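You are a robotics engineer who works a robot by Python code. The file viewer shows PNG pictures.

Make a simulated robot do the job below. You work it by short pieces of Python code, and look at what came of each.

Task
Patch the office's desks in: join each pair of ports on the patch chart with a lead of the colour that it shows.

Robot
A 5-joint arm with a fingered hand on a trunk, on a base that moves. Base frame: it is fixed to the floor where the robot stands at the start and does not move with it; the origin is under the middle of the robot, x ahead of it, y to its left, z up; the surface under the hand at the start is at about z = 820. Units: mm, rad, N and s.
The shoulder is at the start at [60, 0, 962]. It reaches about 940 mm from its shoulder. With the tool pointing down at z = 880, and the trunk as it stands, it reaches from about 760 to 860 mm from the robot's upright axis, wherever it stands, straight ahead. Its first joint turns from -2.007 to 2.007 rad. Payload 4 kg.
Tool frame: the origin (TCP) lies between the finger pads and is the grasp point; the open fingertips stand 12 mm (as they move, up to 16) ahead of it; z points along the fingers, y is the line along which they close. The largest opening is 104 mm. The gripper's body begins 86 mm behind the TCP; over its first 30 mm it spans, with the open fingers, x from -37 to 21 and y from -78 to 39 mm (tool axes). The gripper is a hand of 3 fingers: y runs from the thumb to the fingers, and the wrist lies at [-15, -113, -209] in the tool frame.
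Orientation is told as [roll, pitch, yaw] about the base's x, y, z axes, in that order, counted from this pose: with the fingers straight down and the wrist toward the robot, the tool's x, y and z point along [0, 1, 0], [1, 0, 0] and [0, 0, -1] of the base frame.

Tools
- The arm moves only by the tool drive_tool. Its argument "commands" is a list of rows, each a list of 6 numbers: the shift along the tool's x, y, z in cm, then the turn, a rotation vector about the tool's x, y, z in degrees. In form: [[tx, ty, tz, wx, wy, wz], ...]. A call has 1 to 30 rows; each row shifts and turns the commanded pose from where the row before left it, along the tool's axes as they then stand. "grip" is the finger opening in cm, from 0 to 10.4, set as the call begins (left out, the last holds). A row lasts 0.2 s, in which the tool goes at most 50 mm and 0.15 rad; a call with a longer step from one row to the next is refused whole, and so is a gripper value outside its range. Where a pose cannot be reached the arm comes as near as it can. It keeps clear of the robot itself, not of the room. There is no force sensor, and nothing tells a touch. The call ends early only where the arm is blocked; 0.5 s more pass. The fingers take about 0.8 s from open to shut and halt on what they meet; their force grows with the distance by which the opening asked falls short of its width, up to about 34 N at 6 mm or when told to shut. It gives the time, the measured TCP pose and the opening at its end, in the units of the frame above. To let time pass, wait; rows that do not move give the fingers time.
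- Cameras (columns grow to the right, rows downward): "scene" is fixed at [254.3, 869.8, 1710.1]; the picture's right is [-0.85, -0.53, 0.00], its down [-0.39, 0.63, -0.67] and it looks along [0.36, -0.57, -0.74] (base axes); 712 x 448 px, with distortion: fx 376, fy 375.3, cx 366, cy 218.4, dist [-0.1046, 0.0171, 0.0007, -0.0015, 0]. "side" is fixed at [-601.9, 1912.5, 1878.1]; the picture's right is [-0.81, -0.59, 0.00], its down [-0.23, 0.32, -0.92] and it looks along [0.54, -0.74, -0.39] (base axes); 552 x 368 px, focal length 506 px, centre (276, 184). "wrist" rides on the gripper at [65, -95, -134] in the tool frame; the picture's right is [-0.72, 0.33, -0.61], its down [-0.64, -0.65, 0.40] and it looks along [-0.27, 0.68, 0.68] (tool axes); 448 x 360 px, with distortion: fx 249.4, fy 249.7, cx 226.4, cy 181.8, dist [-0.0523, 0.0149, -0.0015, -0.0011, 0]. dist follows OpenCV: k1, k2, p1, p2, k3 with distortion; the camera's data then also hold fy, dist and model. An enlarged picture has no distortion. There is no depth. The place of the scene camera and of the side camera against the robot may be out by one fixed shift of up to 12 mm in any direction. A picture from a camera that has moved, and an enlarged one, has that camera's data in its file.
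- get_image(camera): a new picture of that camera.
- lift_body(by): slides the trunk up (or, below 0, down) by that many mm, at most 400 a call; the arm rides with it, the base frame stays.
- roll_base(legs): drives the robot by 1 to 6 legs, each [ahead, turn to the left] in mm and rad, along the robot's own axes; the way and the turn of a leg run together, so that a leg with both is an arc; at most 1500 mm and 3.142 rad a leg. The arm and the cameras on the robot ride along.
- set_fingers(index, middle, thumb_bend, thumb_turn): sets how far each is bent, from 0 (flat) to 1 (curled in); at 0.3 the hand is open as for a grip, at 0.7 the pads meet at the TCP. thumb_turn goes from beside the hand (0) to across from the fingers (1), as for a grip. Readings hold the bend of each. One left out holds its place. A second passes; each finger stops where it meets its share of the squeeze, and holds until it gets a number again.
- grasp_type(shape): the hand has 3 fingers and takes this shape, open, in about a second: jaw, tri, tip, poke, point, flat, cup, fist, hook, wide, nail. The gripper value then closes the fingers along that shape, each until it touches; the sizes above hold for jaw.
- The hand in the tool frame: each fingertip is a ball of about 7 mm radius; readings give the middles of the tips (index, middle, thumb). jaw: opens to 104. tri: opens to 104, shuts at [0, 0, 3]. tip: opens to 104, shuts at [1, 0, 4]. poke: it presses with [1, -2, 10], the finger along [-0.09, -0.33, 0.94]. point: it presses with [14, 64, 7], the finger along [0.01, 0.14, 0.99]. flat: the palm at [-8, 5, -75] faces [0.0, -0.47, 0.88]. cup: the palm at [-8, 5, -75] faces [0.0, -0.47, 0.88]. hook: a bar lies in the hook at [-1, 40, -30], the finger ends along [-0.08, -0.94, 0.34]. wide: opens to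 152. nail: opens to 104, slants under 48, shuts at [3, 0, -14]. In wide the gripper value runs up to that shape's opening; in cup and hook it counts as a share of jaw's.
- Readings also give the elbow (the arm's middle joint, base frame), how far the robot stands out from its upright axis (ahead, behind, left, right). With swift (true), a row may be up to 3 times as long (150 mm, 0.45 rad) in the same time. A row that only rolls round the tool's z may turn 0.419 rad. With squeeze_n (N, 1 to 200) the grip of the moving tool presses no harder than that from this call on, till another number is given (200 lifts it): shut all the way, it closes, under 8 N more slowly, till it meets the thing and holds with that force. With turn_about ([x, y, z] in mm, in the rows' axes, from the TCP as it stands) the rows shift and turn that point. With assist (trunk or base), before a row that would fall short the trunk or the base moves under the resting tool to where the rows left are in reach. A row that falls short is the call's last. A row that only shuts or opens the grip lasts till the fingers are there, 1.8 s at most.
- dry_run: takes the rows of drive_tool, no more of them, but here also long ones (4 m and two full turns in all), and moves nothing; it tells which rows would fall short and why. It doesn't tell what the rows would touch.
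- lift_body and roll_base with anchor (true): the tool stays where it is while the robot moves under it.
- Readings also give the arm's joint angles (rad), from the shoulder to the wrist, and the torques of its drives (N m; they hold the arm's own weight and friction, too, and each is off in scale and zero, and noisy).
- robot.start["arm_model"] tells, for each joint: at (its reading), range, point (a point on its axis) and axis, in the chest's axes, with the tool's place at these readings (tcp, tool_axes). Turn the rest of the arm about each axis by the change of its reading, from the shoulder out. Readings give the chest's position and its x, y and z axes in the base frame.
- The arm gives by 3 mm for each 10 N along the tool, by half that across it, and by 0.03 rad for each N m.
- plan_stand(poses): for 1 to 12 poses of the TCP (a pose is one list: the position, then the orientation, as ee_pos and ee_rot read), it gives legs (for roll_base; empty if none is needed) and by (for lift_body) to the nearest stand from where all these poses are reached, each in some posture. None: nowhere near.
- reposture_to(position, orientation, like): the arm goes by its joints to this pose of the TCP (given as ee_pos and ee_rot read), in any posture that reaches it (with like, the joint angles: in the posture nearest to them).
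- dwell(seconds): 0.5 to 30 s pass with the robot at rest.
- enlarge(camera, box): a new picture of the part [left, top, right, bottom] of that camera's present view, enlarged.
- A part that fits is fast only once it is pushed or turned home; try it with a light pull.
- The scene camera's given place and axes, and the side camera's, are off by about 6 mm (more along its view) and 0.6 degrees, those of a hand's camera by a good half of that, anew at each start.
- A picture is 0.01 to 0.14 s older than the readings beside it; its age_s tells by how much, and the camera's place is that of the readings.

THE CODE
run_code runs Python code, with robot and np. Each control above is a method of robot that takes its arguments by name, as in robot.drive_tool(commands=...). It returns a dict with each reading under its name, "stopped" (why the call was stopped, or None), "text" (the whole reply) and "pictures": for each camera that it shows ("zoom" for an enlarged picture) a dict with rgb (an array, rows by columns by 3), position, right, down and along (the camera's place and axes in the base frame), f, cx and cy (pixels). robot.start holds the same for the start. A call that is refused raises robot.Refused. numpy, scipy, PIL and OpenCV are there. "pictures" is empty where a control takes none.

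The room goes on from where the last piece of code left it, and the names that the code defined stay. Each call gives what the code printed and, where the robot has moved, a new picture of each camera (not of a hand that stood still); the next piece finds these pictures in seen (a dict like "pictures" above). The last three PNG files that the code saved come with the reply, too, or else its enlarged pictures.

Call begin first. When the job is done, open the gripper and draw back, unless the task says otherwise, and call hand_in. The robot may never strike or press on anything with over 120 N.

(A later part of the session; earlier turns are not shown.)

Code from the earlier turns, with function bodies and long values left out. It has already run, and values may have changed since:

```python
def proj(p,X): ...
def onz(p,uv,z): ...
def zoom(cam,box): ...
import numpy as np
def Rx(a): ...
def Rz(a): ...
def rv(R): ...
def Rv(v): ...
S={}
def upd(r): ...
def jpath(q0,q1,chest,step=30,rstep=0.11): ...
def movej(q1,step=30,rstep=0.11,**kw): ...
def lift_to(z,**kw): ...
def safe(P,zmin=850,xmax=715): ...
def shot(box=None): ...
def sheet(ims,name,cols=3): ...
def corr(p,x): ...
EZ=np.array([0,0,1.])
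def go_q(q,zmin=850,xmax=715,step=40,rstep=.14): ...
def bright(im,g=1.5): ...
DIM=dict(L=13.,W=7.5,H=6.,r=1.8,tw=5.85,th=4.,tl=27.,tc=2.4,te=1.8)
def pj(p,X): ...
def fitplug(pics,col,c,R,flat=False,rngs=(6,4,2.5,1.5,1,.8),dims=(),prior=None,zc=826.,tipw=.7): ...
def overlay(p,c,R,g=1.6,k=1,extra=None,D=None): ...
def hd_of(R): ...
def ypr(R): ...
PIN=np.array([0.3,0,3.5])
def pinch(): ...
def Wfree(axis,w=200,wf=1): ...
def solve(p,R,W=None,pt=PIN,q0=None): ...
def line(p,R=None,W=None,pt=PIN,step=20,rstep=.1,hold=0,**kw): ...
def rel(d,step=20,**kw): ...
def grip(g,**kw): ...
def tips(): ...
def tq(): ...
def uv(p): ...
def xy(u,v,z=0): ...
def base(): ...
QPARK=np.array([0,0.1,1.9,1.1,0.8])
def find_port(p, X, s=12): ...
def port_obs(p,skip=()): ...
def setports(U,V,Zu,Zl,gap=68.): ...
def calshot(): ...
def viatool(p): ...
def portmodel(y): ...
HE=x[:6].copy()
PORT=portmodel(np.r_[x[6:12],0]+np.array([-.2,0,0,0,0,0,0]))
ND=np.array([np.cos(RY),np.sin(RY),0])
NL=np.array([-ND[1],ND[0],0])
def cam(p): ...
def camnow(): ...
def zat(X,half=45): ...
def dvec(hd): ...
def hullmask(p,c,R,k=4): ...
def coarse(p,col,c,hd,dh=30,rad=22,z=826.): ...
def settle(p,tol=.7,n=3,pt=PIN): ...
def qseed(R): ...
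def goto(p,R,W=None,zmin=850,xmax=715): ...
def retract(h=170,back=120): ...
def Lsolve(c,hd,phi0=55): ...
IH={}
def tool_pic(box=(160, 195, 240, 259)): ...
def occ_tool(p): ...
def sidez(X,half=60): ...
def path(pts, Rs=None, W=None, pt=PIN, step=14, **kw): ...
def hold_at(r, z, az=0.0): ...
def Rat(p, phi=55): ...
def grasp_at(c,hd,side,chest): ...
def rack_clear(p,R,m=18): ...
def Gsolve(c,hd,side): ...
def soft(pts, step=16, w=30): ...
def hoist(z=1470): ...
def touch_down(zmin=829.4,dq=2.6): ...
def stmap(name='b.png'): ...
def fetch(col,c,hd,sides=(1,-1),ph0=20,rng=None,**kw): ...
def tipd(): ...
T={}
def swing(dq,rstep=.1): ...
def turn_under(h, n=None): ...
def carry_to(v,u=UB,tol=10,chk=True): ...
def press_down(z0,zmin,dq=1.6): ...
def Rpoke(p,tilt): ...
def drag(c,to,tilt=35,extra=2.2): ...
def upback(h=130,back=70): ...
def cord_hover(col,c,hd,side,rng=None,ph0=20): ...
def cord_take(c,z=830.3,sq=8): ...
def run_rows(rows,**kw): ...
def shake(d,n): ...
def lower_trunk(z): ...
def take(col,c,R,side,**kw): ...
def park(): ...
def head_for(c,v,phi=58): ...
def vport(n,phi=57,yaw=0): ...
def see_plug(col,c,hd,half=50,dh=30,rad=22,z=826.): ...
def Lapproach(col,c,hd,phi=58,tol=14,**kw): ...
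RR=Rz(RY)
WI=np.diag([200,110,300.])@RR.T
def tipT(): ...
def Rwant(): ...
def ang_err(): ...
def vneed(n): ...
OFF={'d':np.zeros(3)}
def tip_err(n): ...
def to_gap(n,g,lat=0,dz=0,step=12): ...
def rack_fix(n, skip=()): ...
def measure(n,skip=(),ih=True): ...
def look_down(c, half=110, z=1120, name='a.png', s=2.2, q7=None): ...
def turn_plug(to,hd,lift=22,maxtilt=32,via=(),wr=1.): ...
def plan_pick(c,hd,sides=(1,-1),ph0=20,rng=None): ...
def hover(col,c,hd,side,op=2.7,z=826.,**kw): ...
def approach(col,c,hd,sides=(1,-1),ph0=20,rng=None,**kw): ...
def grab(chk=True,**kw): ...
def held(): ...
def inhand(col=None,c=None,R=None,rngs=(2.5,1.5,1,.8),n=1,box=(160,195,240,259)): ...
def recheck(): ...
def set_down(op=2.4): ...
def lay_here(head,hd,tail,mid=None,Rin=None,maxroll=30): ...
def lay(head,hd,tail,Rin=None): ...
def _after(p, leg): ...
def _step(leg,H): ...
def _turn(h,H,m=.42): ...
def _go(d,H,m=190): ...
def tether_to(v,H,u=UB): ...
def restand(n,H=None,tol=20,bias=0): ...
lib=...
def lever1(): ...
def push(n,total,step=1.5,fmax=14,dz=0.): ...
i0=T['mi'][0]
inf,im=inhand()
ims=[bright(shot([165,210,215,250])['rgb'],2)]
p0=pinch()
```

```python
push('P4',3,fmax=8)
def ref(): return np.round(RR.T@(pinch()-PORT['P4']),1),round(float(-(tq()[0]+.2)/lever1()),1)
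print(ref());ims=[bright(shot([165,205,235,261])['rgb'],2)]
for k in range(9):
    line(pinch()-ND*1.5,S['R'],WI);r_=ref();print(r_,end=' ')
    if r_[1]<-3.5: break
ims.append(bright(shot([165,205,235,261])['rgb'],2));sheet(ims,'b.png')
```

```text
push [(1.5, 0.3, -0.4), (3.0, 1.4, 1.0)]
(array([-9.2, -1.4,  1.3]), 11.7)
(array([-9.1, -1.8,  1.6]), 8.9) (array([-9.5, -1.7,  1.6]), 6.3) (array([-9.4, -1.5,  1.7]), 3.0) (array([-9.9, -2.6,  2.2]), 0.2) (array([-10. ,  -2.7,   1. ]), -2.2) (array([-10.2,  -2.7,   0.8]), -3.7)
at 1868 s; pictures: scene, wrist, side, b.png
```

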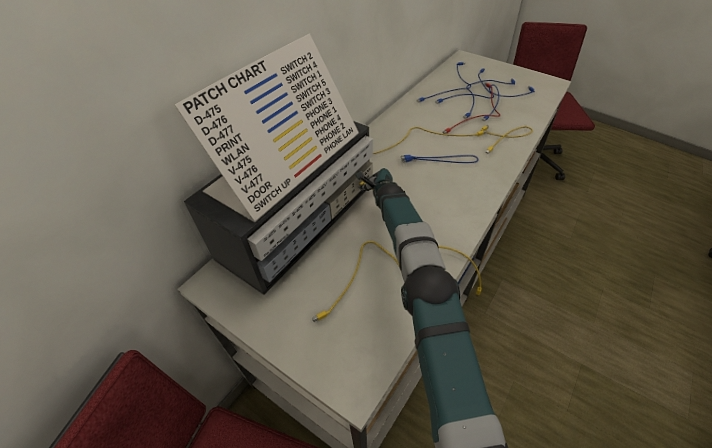

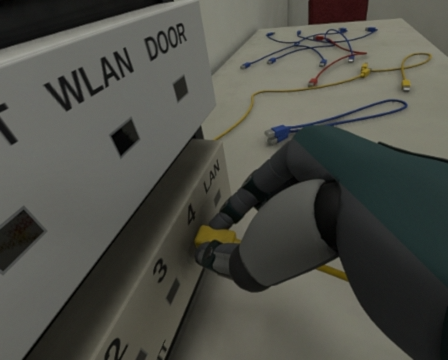

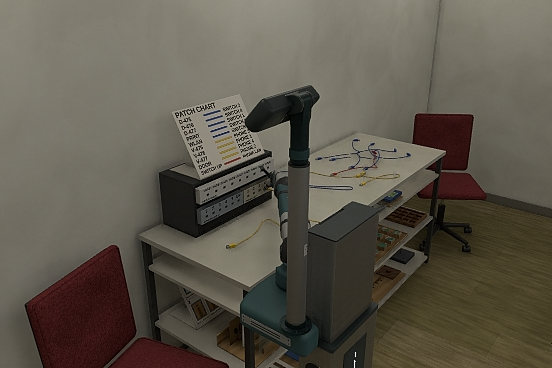

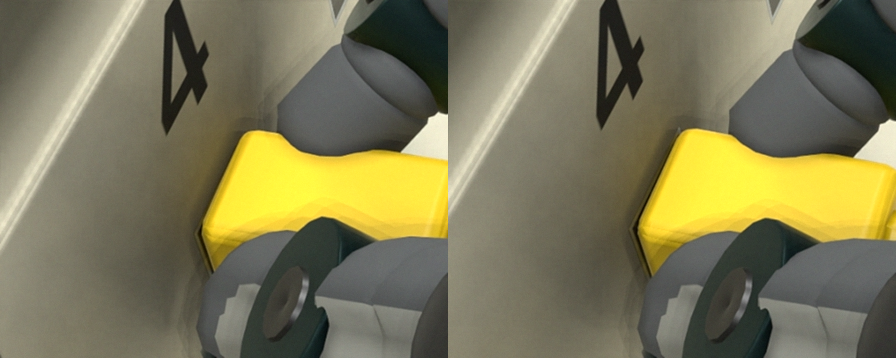

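```python
lib=r'''
def ref(n): return np.round(RR.T@(pinch()-PORT[n]),1),round(float(-(tq()[0]+.2)/lever1()),1)
def unhand(n,op=1.9):
    for k in range(6):
        if ref(n)[1]<2.5: break
        line(pinch()-ND*1.3,S['R'],WI)
    grip(op);line(pinch()-ND*8+EZ*14,S['R'],WI,step=5);line(pinch()-ND*35+EZ*14,S['R'],WI,step=10)
def seated(n,col):
    # fit the plug in the port and tell how far its body stands off the panel
    u=proj(camnow(),PORT[n]-ND*14);z=shot([u[0]-42,u[1]-34,u[0]+42,u[1]+34]);p=corr(viatool(z),HE)
    pr=lambda c1,R1:np.r_[(RR.T@(c1-PORT[n]))[1:]*.4,rv(R1@RR.T)*12]
    c,R,inf=fitplug([p],col,PORT[n]-ND*13.2,RR,rngs=(3,2,1.6,1.55),prior=pr)
    e=RR.T@(c-PORT[n]);print(n,'gap',round(-e[0]-DIM['L'],1),np.round(e[1:],1),ypr(RR.T@R),inf)
    return bright(p['rgb'],1.8)
'''
open('lib11.py','a').write(lib);exec(lib)
push('P4',6,fmax=9);print(ref('P4'));unhand('P4');im=seated('P4','y');park()
sheet([im,bright(zoom('scene',[335,150,505,320])['rgb'])],'b.png')
```

```text
push [(1.5, 0.1, 1.4), (3.0, 0.4, 4.1), (4.5, 0.7, 4.9), (6.0, 0.6, 7.9)]
(array([-9.6, -2.4,  1.2]), 4.1)
P4 gap 2.4 [-0.5  2.7] [ 0.5 -1.9 -0.3] {'n': 102, 'of': 158, 'rms': 0.155}
Traceback (most recent call last):
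  File "code96", line 17, in <module>
    push('P4',6,fmax=9);print(ref('P4'));unhand('P4');im=seated('P4','y');park()
                                                                          ~~~~^^
  File "code11", line 4, in go_q
    assert safe(P,zmin,xmax),'unsafe path'
           ~~~~^^^^^^^^^^^^^
AssertionError: unsafe path
at 1876 s; pictures: scene, wrist, side, 1301_zoom.png
```

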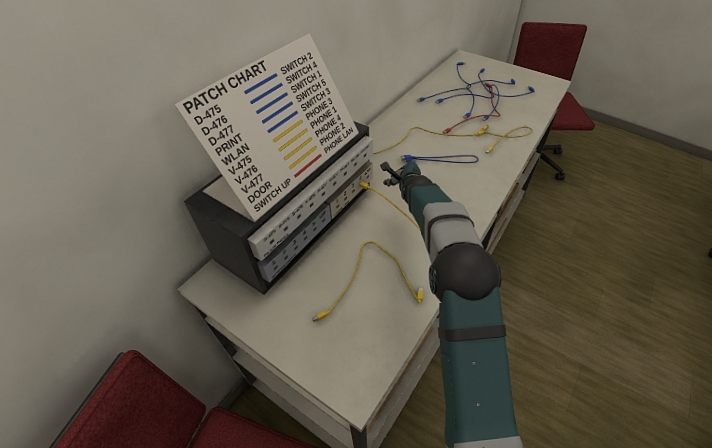

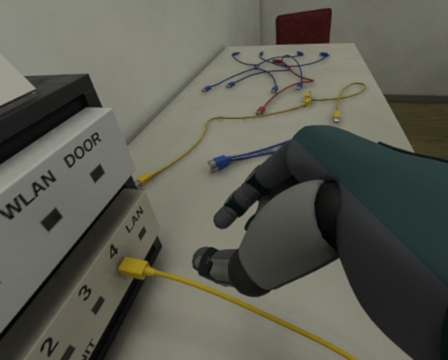

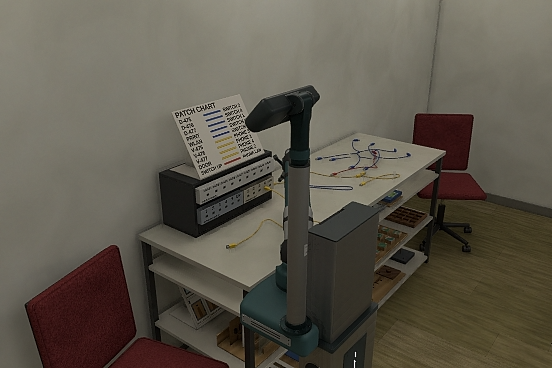

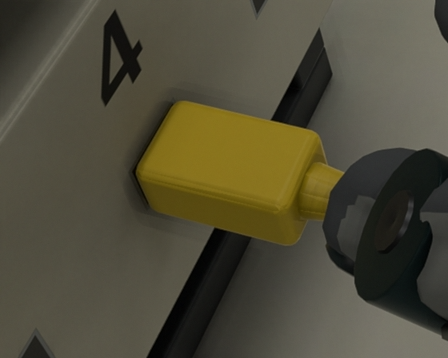

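```python
lib=r'''
def park():
    if np.abs(S['q']-QPARK).max()<.05: return
    z=pinch()[2]
    if z<900: soft([pinch()+EZ*30],step=12)
    for um,zz in ((640,985),(560,1080),(480,1150)):
        qs,P=jpath(S['q'],QPARK,S['chest'])
        if safe(P,min(930,pinch()[2]-25),700 if pinch()@ND<690 else 690) and pinch()[2]>950: break
        p=pinch();a=p-S['chest'][:3];a[2]=0;a/=np.linalg.norm(a);k=max(0,p@ND-um)/max(.55,a@ND)
        soft([np.r_[(p-a*k)[:2],max(p[2],zz)]],step=30,w=10)
    go_q(QPARK,zmin=880,xmax=715)
def seated(n,col):
    d,_,sn=rack_fix(n,skip=(n,));d=np.zeros(3) if d is None else d
    u=proj(camnow(),PORT[n]-ND*14);z=shot([u[0]-42,u[1]-34,u[0]+42,u[1]+34]);p=corr(viatool(z),HE)
    pr=lambda c1,R1:np.r_[(RR.T@(c1-PORT[n]-d))[1:]*3,rv(R1@RR.T)*25]
    c,R,inf=fitplug([p],col,PORT[n]+d-ND*13.2,RR,rngs=(3,2,1.6,1.55),prior=pr)
    e=RR.T@(c-PORT[n]-d);print(n,'gap',round(-e[0]-DIM['L'],1),np.round(e[1:],1),ypr(RR.T@R),inf,sn)
    return bright(p['rgb'],1.8)
'''
open('lib11.py','a').write(lib);exec(lib)
park()
sheet([bright(zoom('scene',[335,150,505,320])['rgb'])],'b.png')
```

```text
at 1881 s; pictures: scene, wrist, side, b.png
```

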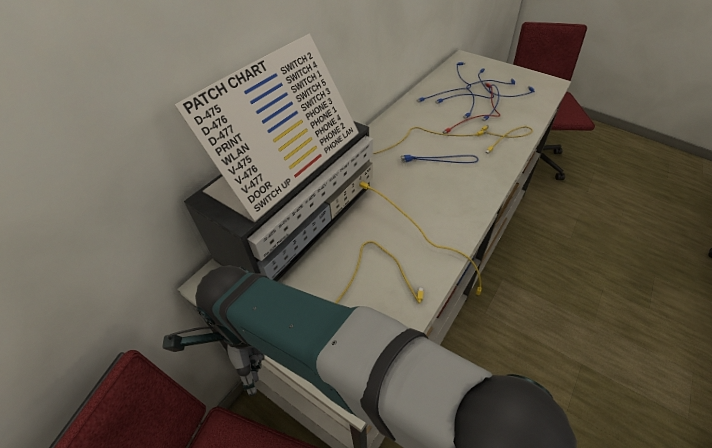

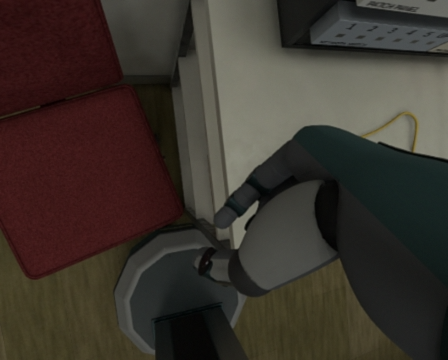

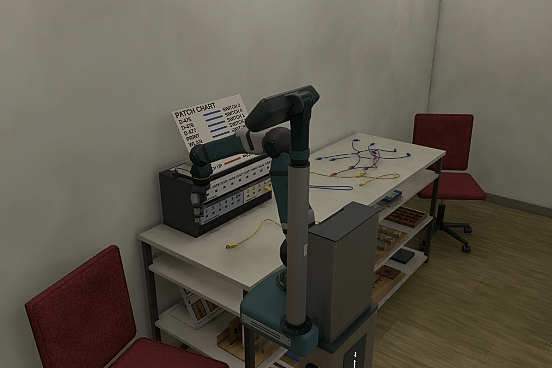

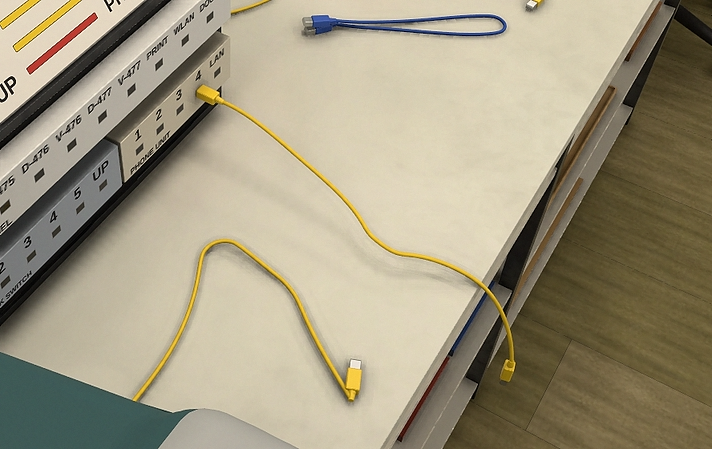

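```python
lib=r'''
WI=np.diag([200,30,300.])@RR.T
DONE={'P4':'y'}
def vins(n,phi=52,yaw=2.5): return vport(n,phi,yaw)
def hoist_up(via,phis=None):
    # lift the lead, tipping the plug nose-up so that the cord does not lever it
    pts=[np.array(p,float) for p in via];phis=phis or [min(118,58+(p[2]-850)*.2) for p in pts]
    path(pts,[Rat(p,f) for p,f in zip(pts,phis)],Wfree(EZ,60,10),step=20);hoist(1470)
def drape(n,dy=0,edge=True):
    P=PORT[n];v=uv(P)[1]+dy
    p=xy(315,v,1470);q,ep,er=solve(p,Rat(p,115),Wfree(EZ,60,10),q0=qseed(Rat(p,115)));assert np.linalg.norm(ep)<2
    qs,PP=jpath(S['q'],q,S['chest']);assert safe(PP,1250);movej(q,step=22,rstep=.09);assert held()
    lift_to(1080)
    pts=[xy(330,v,1270),xy(450,v,1190),xy(570,v-dy/2,1070),xy(640,v-dy,P[2]+45)]
    path(pts,[Rat(p,f) for p,f in zip(pts,(112,100,75,54))],Wfree(EZ,60,10),step=16)
def refit():
    # find the plug in the hand again after it may have crept
    best=None;c0,R0_=IH['c'].copy(),IH['R'].copy();p=tool_pic();p['occ']=occ_tool(p);Tp=tips();mid=(Tp[0]+Tp[2])/2
    pr=lambda c1,R1:np.array([((c1-mid)@R1[:,1])*.35,R1[1,0]*2,R1[1,2]*3])
    for a in (0,10,22,-8):
        D=Rv(R0_[:,1]*np.radians(-a));c,R,inf=fitplug([p],IH['col'],mid+D@(c0-mid),D@R0_,rngs=(3,2,1.5,1,.8),prior=pr)
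        s=inf['n']*np.exp(-inf['rms']*8)*(np.abs(R.T@(mid-c)).max()<6)
        if best is None or s>best[0]: best=(s,c,R)
    IH.update(c=best[1],R=best[2]);return recheck()
def force(): return float(-(tq()[0]+.2)/lever1())
def at(n): return RR.T@(pinch()-PORT[n]-OFF['d'])
def mv(du=0,dv=0,dz=0): line(pinch()+ND*du+NL*dv+EZ*dz,S['R'],WI,step=3)
def line_up(n):
    sk=tuple(DONE)
    to_gap(n,45,step=15);measure(n,sk)
    to_gap(n,15,step=8);e=measure(n,sk)
    if np.abs(e[1:]).max()>.6: to_gap(n,14);e=measure(n,sk)
    sheet(T['mi'],'b.png');return e
def drive_home(n,lat=0.,dz=0.):
    L=[];lg=lambda:L.append('%.1f/%.1f/%.1f:%.0f'%(*at(n),force()))
    po=IH['R'].T@(PIN-IH['c']);full=-(DIM['L']-po[0]);mouth=full-13.3
    to_gap(n,3,lat,dz,step=4);measure(n,tuple(DONE)+(n,),ih=False);to_gap(n,2,lat,dz);lg()
    for k in range(8):
        mv(1.3);lg()
        if force()>4 or at(n)[0]>mouth+4: break
    T['im_c']=bright(shot([160,205,230,261])['rgb'],1.8)
    h=po[2]-at(n)[2];m=int(np.ceil(abs(h)/1.2)) if abs(h)>.8 else 0
    for k in range(m): mv(.9 if force()<5 else 0,0,h/m);lg()
    wig=[(0,1.),(0,-2.),(0,1.),(1.2,0),(-2.4,0),(1.2,0)]
    for k in range(26):
        u=at(n)[0];f=force()
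        if not held(): break
        if u<mouth+3.5 and f>6.5:
            if not wig: break
            a,b=wig.pop(0);mv(0,a,b)
        elif f>12.5 or u>full+3: break
        else: mv(1.5,0,float(np.clip(po[2]-at(n)[2],-.5,.5))*.6)
        lg()
    print(' '.join(L),'| full',round(full,1));T['im_d']=bright(shot([160,205,230,261])['rgb'],1.8);sheet([T['im_c'],T['im_d']],'b.png')
    return at(n)[0]>full-1.5 and held()
def pull_test(n):
    u0=at(n)[0]
    for k in range(10):
        mv(-1.6)
        if force()<-3.2: break
    f=force();du=at(n)[0]-u0;print('pull %.1f N moved %.1f'%(f,du));ok=f<-3 and du>-2.5
    for k in range(10):
        mv(1.6)
        if force()>(5 if ok else 12): break
    return ok
def finish(n):
    unhand(n);im=seated(n,IH['col']);DONE[n]=IH['col'];sheet([T['im_c'],T['im_d'],im],'b.png');park()
def insert(n,**kw):
    line_up(n);a=ang_err();assert abs(a[0])<5 and abs(a[2])<5 and abs(a[1])<22,a
    if drive_home(n,**kw) and pull_test(n): finish(n);return True
    print('NOT IN');return False
'''
open('lib12.py','w').write(lib);exec(lib)
Lapproach('y',(617,545),62,phi=59,dh=20,rad=12)
assert not T['inf']['onside']
grab(op=2.7,back=1.5,sq=23)
hoist_up([[590,520,900],[550,470,1050],[540,440,1250]]);assert refit()
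hold_at(570,1470);carry_to(vins('P3'));assert refit()
drape('P3');print(refit(),vneed('P3'),base())
```

```text
plug [615.28 543.45 828.1 ] [63.  -0.1 90.5] {'n': 134, 'of': 140, 'rms': 0.152, 'score': 0.88, 'onside': True, 'q': (0.047, 0.026)} phi 54.8 yawerr -0.0
Traceback (most recent call last):
  File "code98", line 75, in <module>
    assert not T['inf']['onside']
           ^^^^^^^^^^^^^^^^^^^^^^
AssertionError
at 1907 s; pictures: scene, wrist, side, a.png
```

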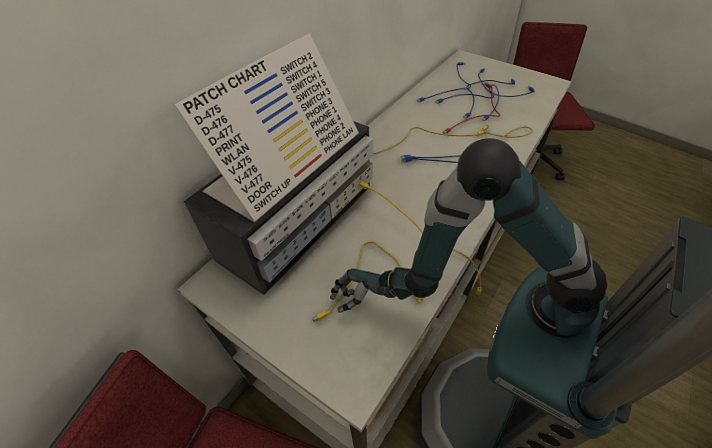

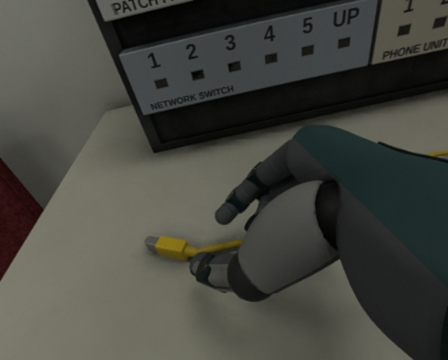

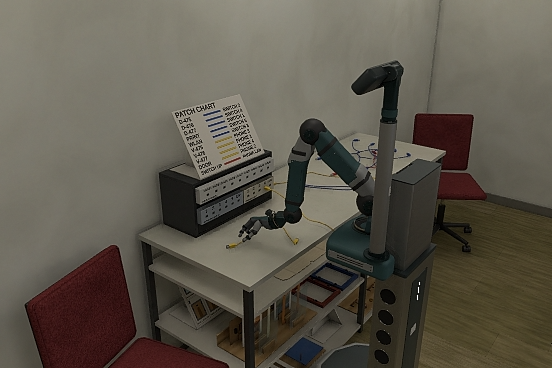

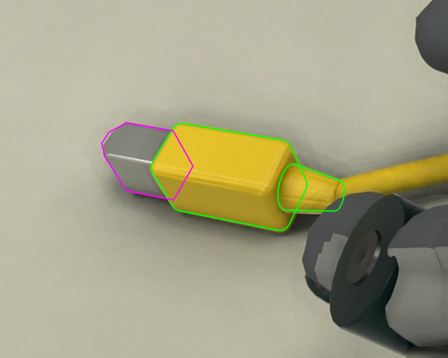

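```python
lib=r'''
def knock(sgn=-1,z=838.5,over=4):
    # tip the plug towards its left (sgn=+1) or right (-1) with the finger on the other side
    c=T['c'];hd=hd_of(T['R']);n=dvec(hd+90)*sgn;B,ph,ye=Gsolve(c,hd,T['side']);assert ph<66;grip(4.2)
    k=2 if (B[:,1]@n)>0 else 0;Tp=tips()[k].copy();W=Wfree(B[:,1],100,20);p=np.r_[(c-n*19)[:2],z]
    line(p+EZ*18,B,W,pt=Tp);line(p,B,W,pt=Tp,step=7);settle(p,pt=Tp,tol=1.,n=2)
    line(p+n*(19+over),B,W,pt=Tp,step=4);rel([0,0,22],step=10)
    c,R,inf,im,ph=hover(T['col'],c+n*12,hd,T['side'],dh=35,rad=18);sheet([T['im'],im],'a.png');T.update(c=c,R=R,inf=inf,im=im,ph=ph)
'''
open('lib12.py','a').write(lib);exec(lib)
knock(-1)
```

```text
plug [627.04 537.48 827.68] [50.1  0.  89.9] {'n': 79, 'of': 136, 'rms': 0.199, 'score': 0.91, 'onside': True, 'q': (0.063, 0.061)} phi 87.7 yawerr 6.7
at 1916 s; pictures: scene, wrist, side, a.png
```

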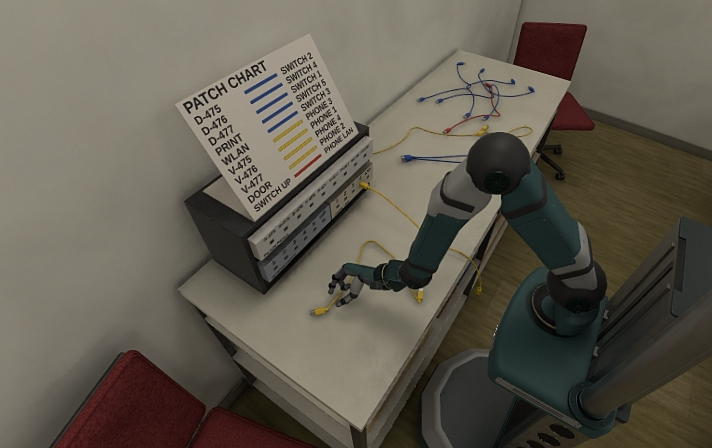

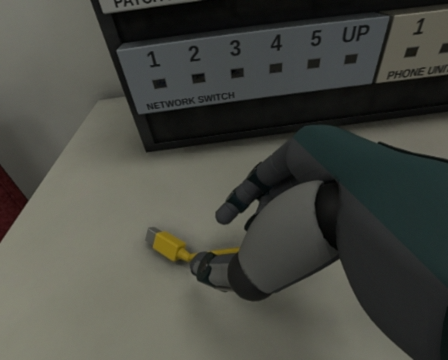

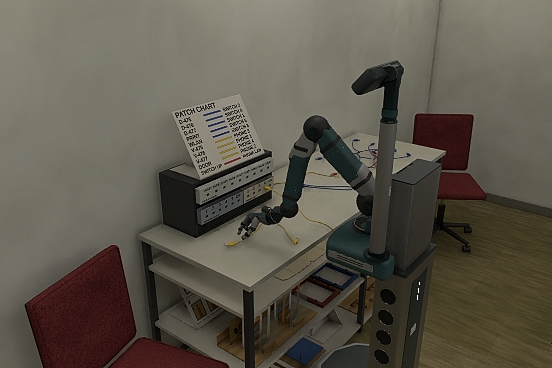

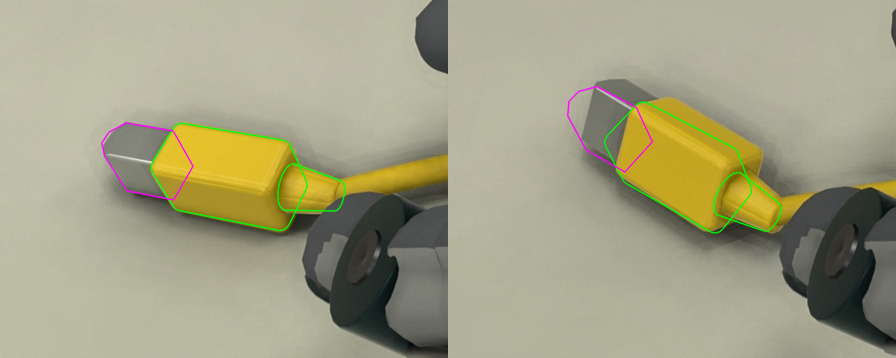

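```python
lib=r'''
def zrest(roll): return 820.6+(DIM['W']-1.8)*abs(np.sin(roll))+(DIM['H']-1.8)*abs(np.cos(roll))+1.8
def see_plug(col,c,hd,half=50,dh=30,rad=22,z=826.):
    p=zat([c[0],c[1],z],half);s,h,c=coarse(p,col,c,hd,dh,rad,z);out=[]
    q=lambda i:(i['rms']**2*i['n']+.09*(i['of']-i['n']))/i['of']
    pr=lambda cc,RR_:np.array([(cc[2]-zrest(np.arctan2(RR_[2,1],RR_[2,2]))-(z-826))*1.,RR_[2,0]*15])
    for ro in (0,90,40,-40):
        for hh in ((h,) if ro==0 else (h-8,h+8)):
            a=np.radians(ro);c1,R1,i1=fitplug([p],col,onz(p,pj(p,c),zrest(a)+z-826),Rz(np.radians(hh))@Rx(a),rngs=(3,2,1.5,1),prior=pr);out.append((q(i1),c1,R1,i1))
        if ro==0 and out[0][0]<.026: break
    qq,c,R,inf=min(out,key=lambda o:o[0]);ro=ypr(R)[2]
    if abs(ro)>90: R=R@Rx(np.pi);ro=ypr(R)[2]
    inf.update(score=round(float(s),2),onside=bool(abs(ro)>12),q=round(qq,3),roll=float(ro))
    return c,R,inf,overlay(p,c,R)
'''
open('lib12.py','a').write(lib);exec(lib)
upd(robot.dwell(seconds=2))
c,R,inf,im=see_plug('y',T['c'],40);print(c,ypr(R),inf);sheet([im,bright(zoom('scene',[300,292,350,327])['rgb'])],'a.png')
```

```text
[626.18 535.11 829.57] [ 47.8  -0.9 -51.8] {'n': 148, 'of': 150, 'rms': 0.106, 'score': 0.9, 'onside': True, 'q': 0.012, 'roll': -51.8}
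at 1918 s; pictures: scene, wrist, side, a.png
```

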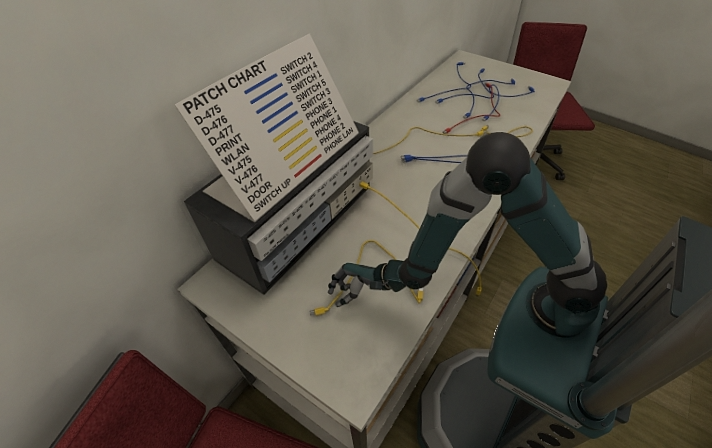

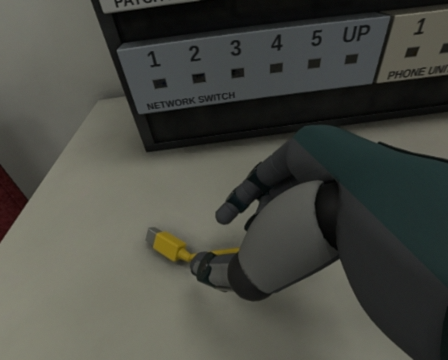

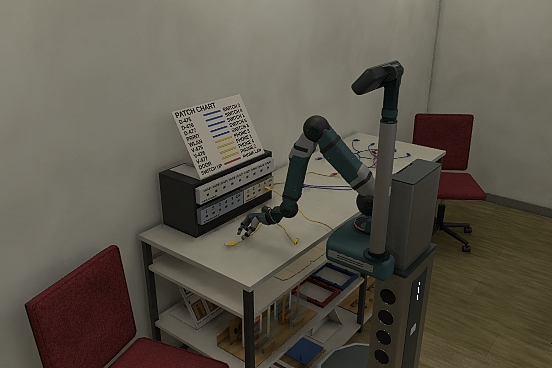

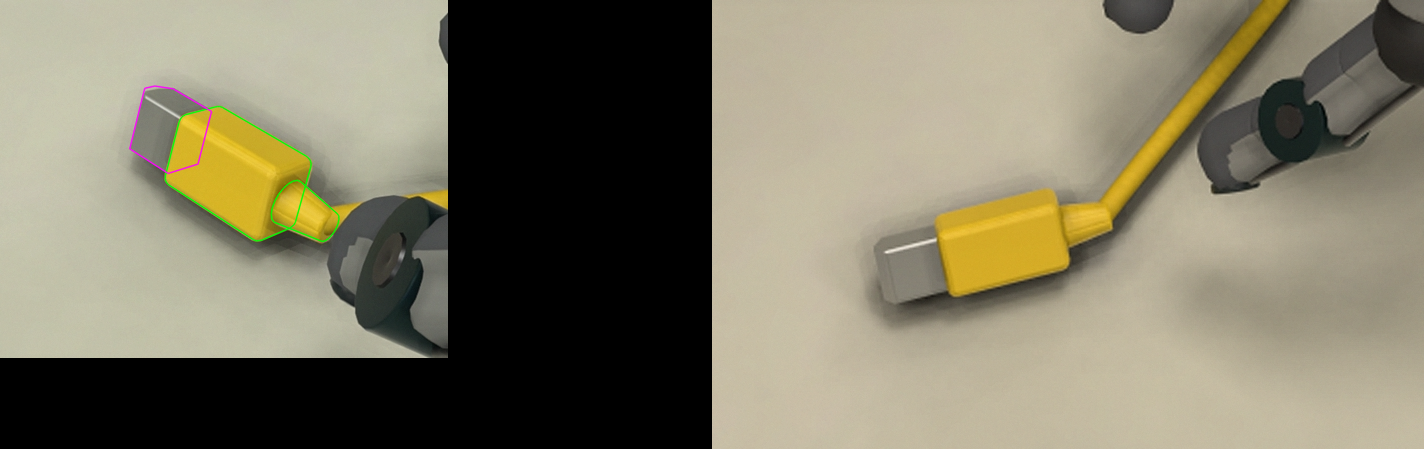

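```python
lib=r'''
def knock(sgn=-1,z=837.,over=8):
    c=T['c'];hd=hd_of(T['R']);n=dvec(hd+90)*sgn;B=S['R'].copy();grip(4.2)
    k=2 if (B[:,1]@n)>0 else 0;Tp=tips()[k].copy();W=Wfree(EZ,100,10);p=np.r_[(c-n*21)[:2],z]
    line(p+EZ*20,B,W,pt=Tp);line(p,B,W,pt=Tp,step=7);settle(p,pt=Tp,tol=1.,n=2)
    line(p+n*(21+over-6),B,W,pt=Tp,step=4);line(p+n*(21+over)+EZ*3.5,B,W,pt=Tp,step=4);rel([0,0,22],step=10)
    grip(2.7);line(c+n*12-B[:,0]*[1,1,0]/np.hypot(*B[:2,0])*48+EZ*32,B,W)
    c,R,inf,im=see_plug(T['col'],c+n*12,hd,dh=35,rad=18);print(c,ypr(R),inf);sheet([T['im'],im],'a.png');T.update(c=c,R=R,inf=inf,im=im)
'''
open('lib12.py','a').write(lib);exec(lib)
T.update(c=c,R=R,im=im);knock(-1,z=836.5,over=2)
```

```text
[633.39 523.98 829.52] [ 26.9  -1.  -50.3] {'n': 135, 'of': 140, 'rms': 0.123, 'score': 0.85, 'onside': True, 'q': 0.018, 'roll': -50.3}
at 1928 s; pictures: scene, wrist, side, a.png
```

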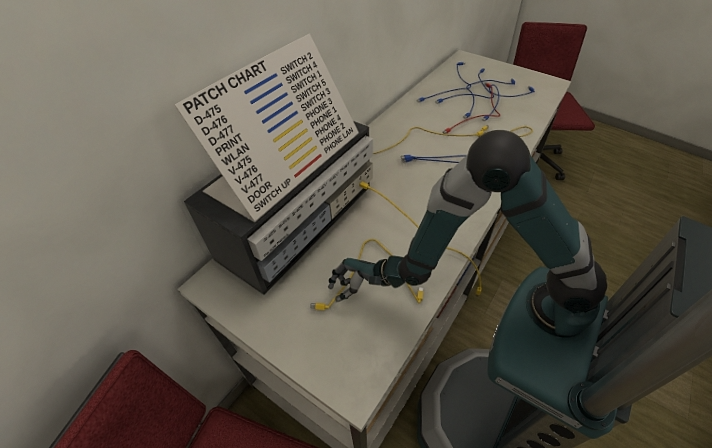

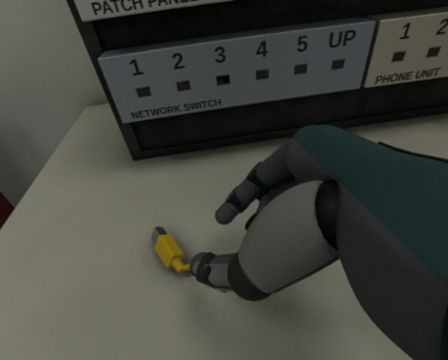

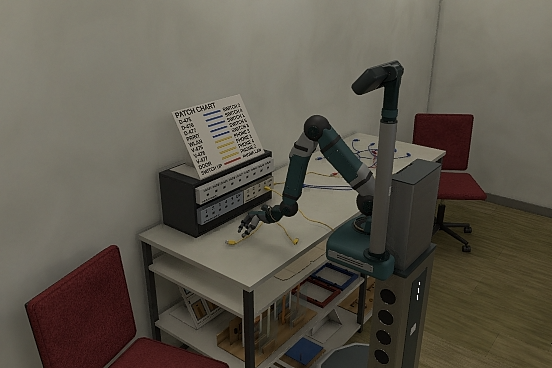

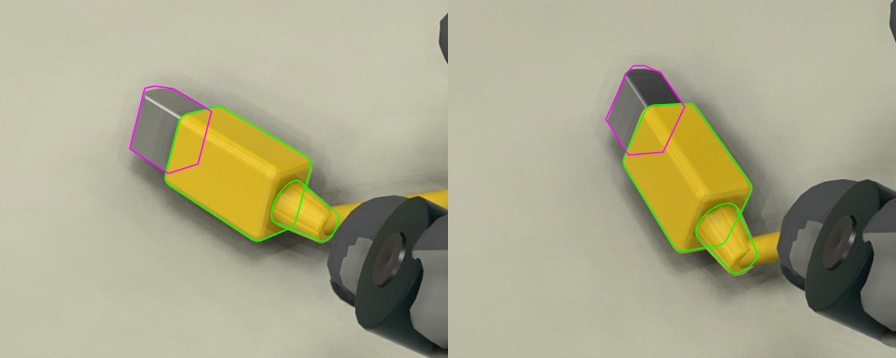

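```python
lib=r'''
def roll_flat(sgn=None,pre=1.6):
    c=T['c'];R=T['R'];hd=hd_of(R);ro=ypr(R)[2]
    if sgn is None: sgn=-1 if (ro<0 or ro>78) else 1      # -1: top goes to the plug's right
    th=np.radians(-ro if sgn<0 else ro)%np.pi               # angle still to roll
    n=dvec(hd+90)*sgn;B=S['R'].copy();grip(4.2);k=2 if (B[:,1]@n)>0 else 0;Tp=tips()[k].copy();W=Wfree(EZ,100,10)
    a0=np.radians(55)-th;piv=np.r_[c[:2],0]-n*6.8*np.sin(a0)
    def ball(a,pr): 
        b=np.radians(-8)+(a-a0)*.17;return piv+n*(13.6*np.sin(a)+1.8*(a-a0)+10*np.sin(b))+EZ*(822.2+13.6*np.cos(a)+10*np.cos(b)-pr)
    p=ball(a0,-3);line(p+EZ*18,B,W,pt=Tp);line(p,B,W,pt=Tp,step=7);settle(p,pt=Tp,tol=.9,n=3)
    pts=[ball(a,pre) for a in np.linspace(a0,np.radians(55),7)];path(pts,None,W,pt=Tp,step=2.5);rel([0,0,24],step=10)
    c2=piv+n*(5.6+1.8*th);c2[2]=826;grip(2.7);line(c2-B[:,0]*[1,1,0]/np.hypot(*B[:2,0])*48+EZ*32,B,W)
    c,R,inf,im=see_plug(T['col'],c2,hd,dh=35,rad=18);print(c,ypr(R),inf);sheet([T['im'],im],'a.png');T.update(c=c,R=R,inf=inf,im=im)
'''
open('lib12.py','a').write(lib);exec(lib)
roll_flat()
```

```text
[633.81 519.   826.63] [22.  -0.5 -0.1] {'n': 138, 'of': 144, 'rms': 0.104, 'score': 0.93, 'onside': False, 'q': 0.014, 'roll': -0.1}
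at 1937 s; pictures: scene, wrist, side, a.png
```

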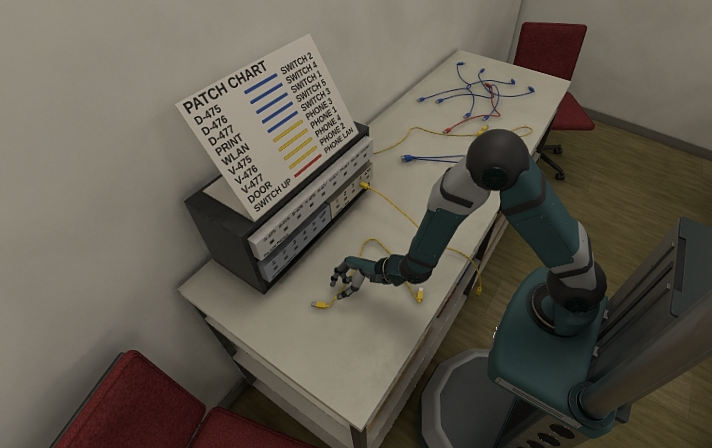

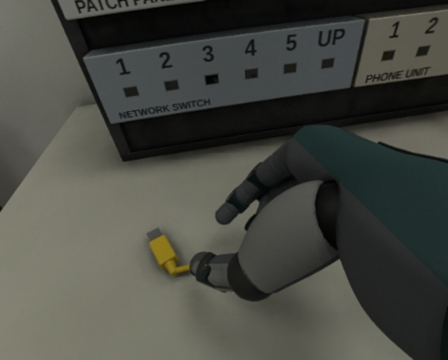

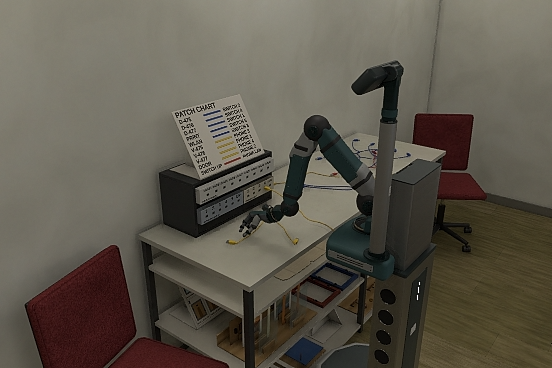

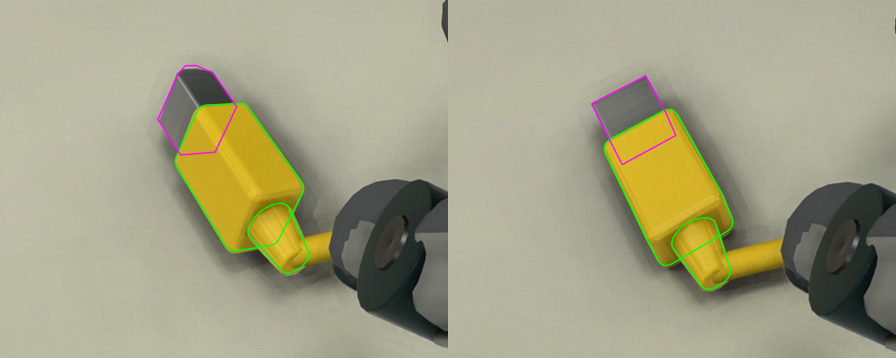

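```python
Lapproach('y',T['c'],hd_of(T['R']),phi=58,dh=15,rad=10)
assert not T['inf']['onside']
grab(op=2.7,back=1.5,sq=23)
hoist_up([[610,500,900],[590,450,1050],[580,420,1250]]);assert refit()
hold_at(600,1470);carry_to(vins('P3'));assert refit()
drape('P3');print(refit(),vneed('P3'),base())
```

```text
plug [634.1  519.4  826.86] [21.9 -0.1  2.1] {'n': 153, 'of': 157, 'rms': 0.131, 'score': 0.93, 'onside': False, 'q': 0.019, 'roll': 2.1} phi 58.5 yawerr -0.0
touch [827.6, 0.0] phi 58.2 tips 29.6
{'n': 69, 'of': 149, 'rms': 0.082, 'yaw': 4.2, 'phi': 59.3, 'roll': 1.6, 'pinch': [1.2, -0.3, 2.1], 'tips': 25.4}
{'n': 67, 'of': 149, 'rms': 0.102, 'yaw': 4.4, 'phi': 59.2, 'roll': 0.7, 'pinch': [0.9, -0.2, 2.8], 'tips': 24.7}
{'n': 77, 'of': 152, 'rms': 0.111, 'yaw': 3.1, 'phi': 54.4, 'roll': 0.0, 'pinch': [0.3, -0.5, 2.7], 'tips': 23.7}
{'n': 70, 'of': 152, 'rms': 0.101, 'yaw': 1.6, 'phi': 52.2, 'roll': -0.7, 'pinch': [1.1, -0.4, 1.8], 'tips': 23.7}
True (np.float64(755.8109521749996), np.float64(613.4295361877549), np.float64(-44.553022639151166)) [ 38.46 805.18  -0.  ]
at 2042 s; pictures: scene, wrist, side, a.png
```

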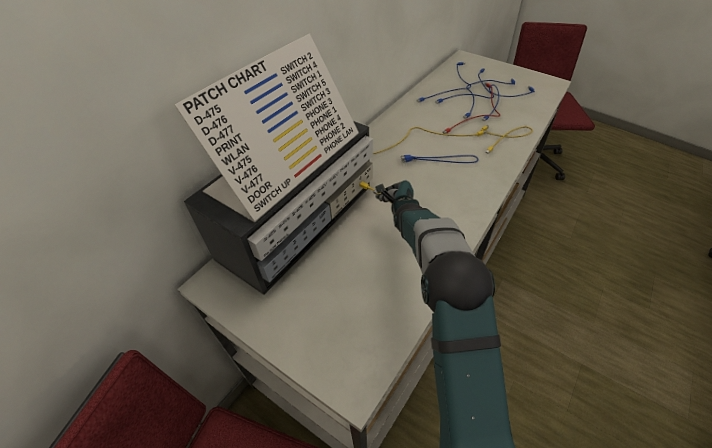

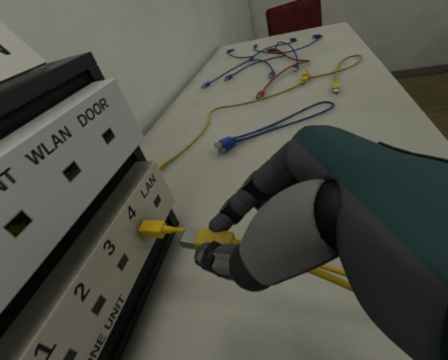

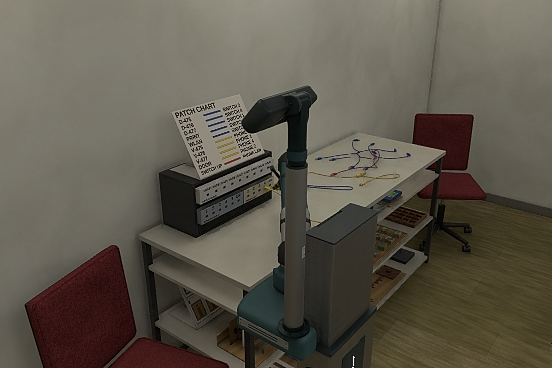

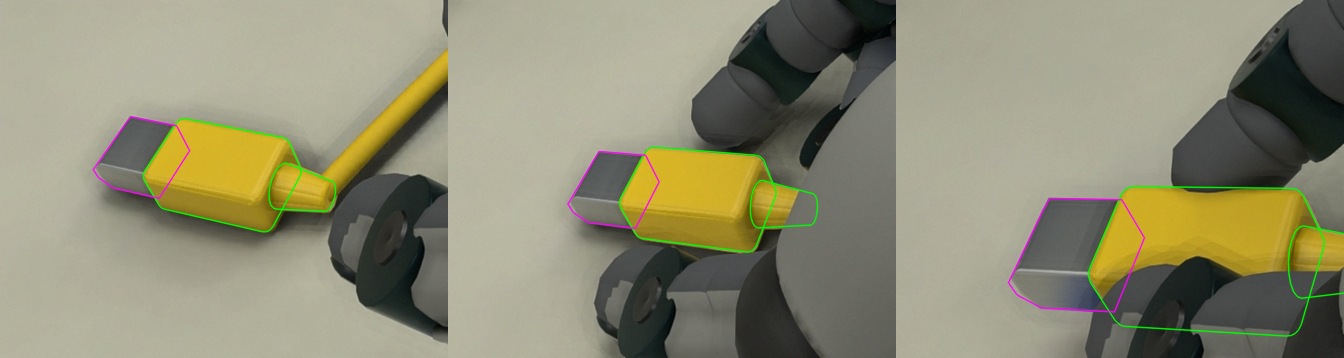

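```python
insert('P3')
```

```text
P3 tip [-45.39   0.46   0.84] ang [1.4 6.4 0.4] off [0.3 0.3 0.7] ['P3'] [77, 0.073, 2.4, 50.2, 0.9, [0.9, -0.2, 2.1]]
P3 tip [-15.07   0.81   0.68] ang [-1.3  3.3 -0.9] off [-0.1 -0.3 -0. ] ['P3'] [75, 0.109, 1.4, 52.2, -0.8, [1.1, -0.4, 1.7]]
P3 tip [-13.32  -1.11  -0.62] ang [0.3 4.1 0.3] off [-0.  -0.7  0.3] ['P3'] [76, 0.092, 2.1, 50.6, -0.0, [1.0, -0.3, 1.9]]
P3 tip [-4.34  0.44  0.95] ang [-0.1  1.8 -0.1] off [-0.  -0.7  0.3] [] None
-26.1/-2.6/4.1:-0 -25.0/-3.3/2.5:1 -24.4/-1.8/3.4:0 -22.5/-3.4/4.7:1 -21.5/-2.8/3.3:2 -19.2/-2.6/3.2:4 -19.6/-2.2/2.4:3 -17.8/-1.3/2.6:4 -17.8/-2.4/2.3:5 -16.7/-2.7/4.2:6 -15.6/-3.4/3.2:9 -15.4/-3.3/3.1:11 -15.2/-3.3/3.1:11 -14.5/-3.2/1.4:12 -11.8/-2.5/2.8:10 -11.5/-2.5/3.0:12 -10.4/-3.1/2.7:12 -9.9/-2.8/2.7:15 | full -11.5
pull -5.3 N moved -3.3
NOT IN
at 2065 s; pictures: scene, wrist, side, b.png
```

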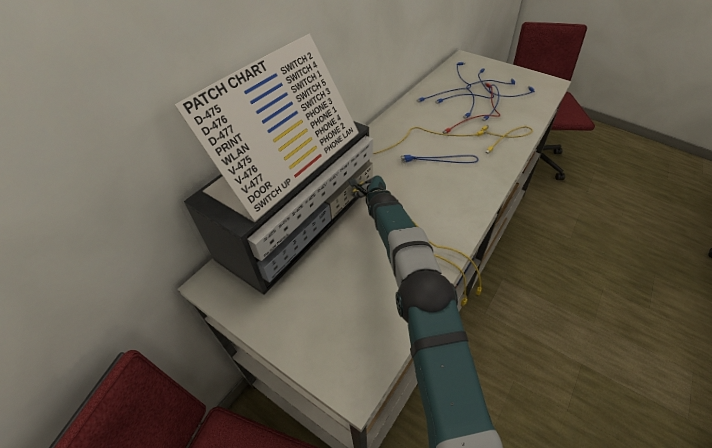

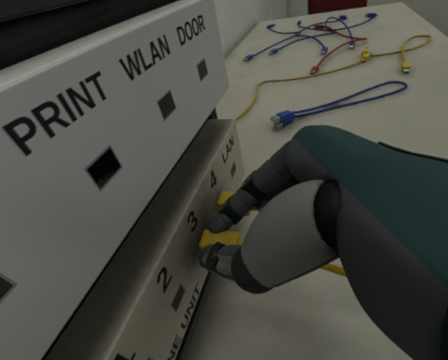

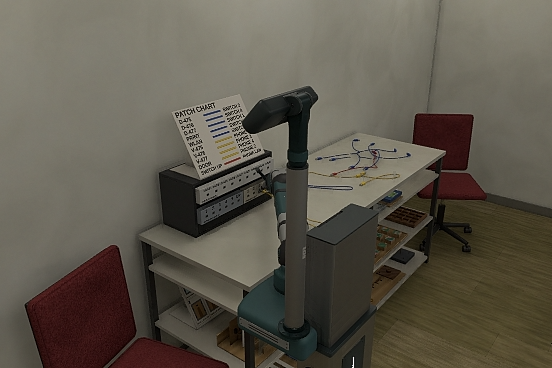

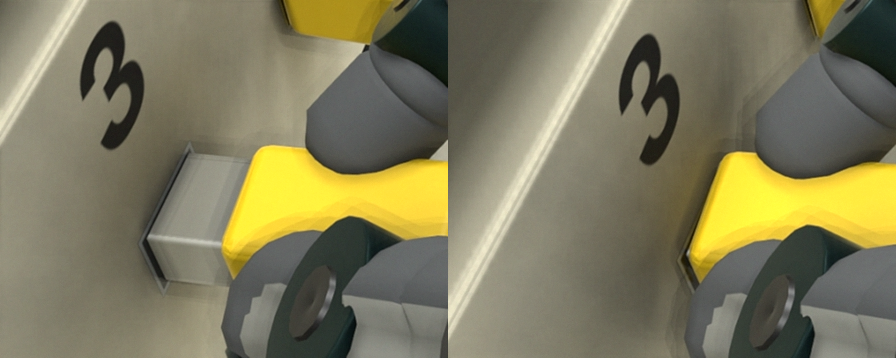

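```python
lib=r'''
def pull_test(n):
    u0=None
    for k in range(14):
        mv(-1.6)
        if u0 is None and force()<3: u0=at(n)[0]
        if force()<-3.: break
    f=force();du=at(n)[0]-(u0 if u0 is not None else 0);print('pull %.1f N moved %.1f'%(f,du));ok=f<-3 and du>-2.2
    for k in range(12):
        mv(1.6)
        if force()>(6 if ok else 13): break
    return ok
def unhand(n,op=1.9):
    for k in range(9):
        if force()<2.5: break
        mv(-1.4)
    grip(op);line(pinch()-ND*8+EZ*14,S['R'],WI,step=5);line(pinch()-ND*35+EZ*14,S['R'],WI,step=10)
'''
open('lib12.py','a').write(lib);exec(lib)
finish('P3')
```

```text
P3 gap 0.4 [-0.5  0.3] [ 1.9  0.  -0.2] {'n': 113, 'of': 160, 'rms': 0.218} []
at 2078 s; pictures: scene, wrist, side, b.png
```

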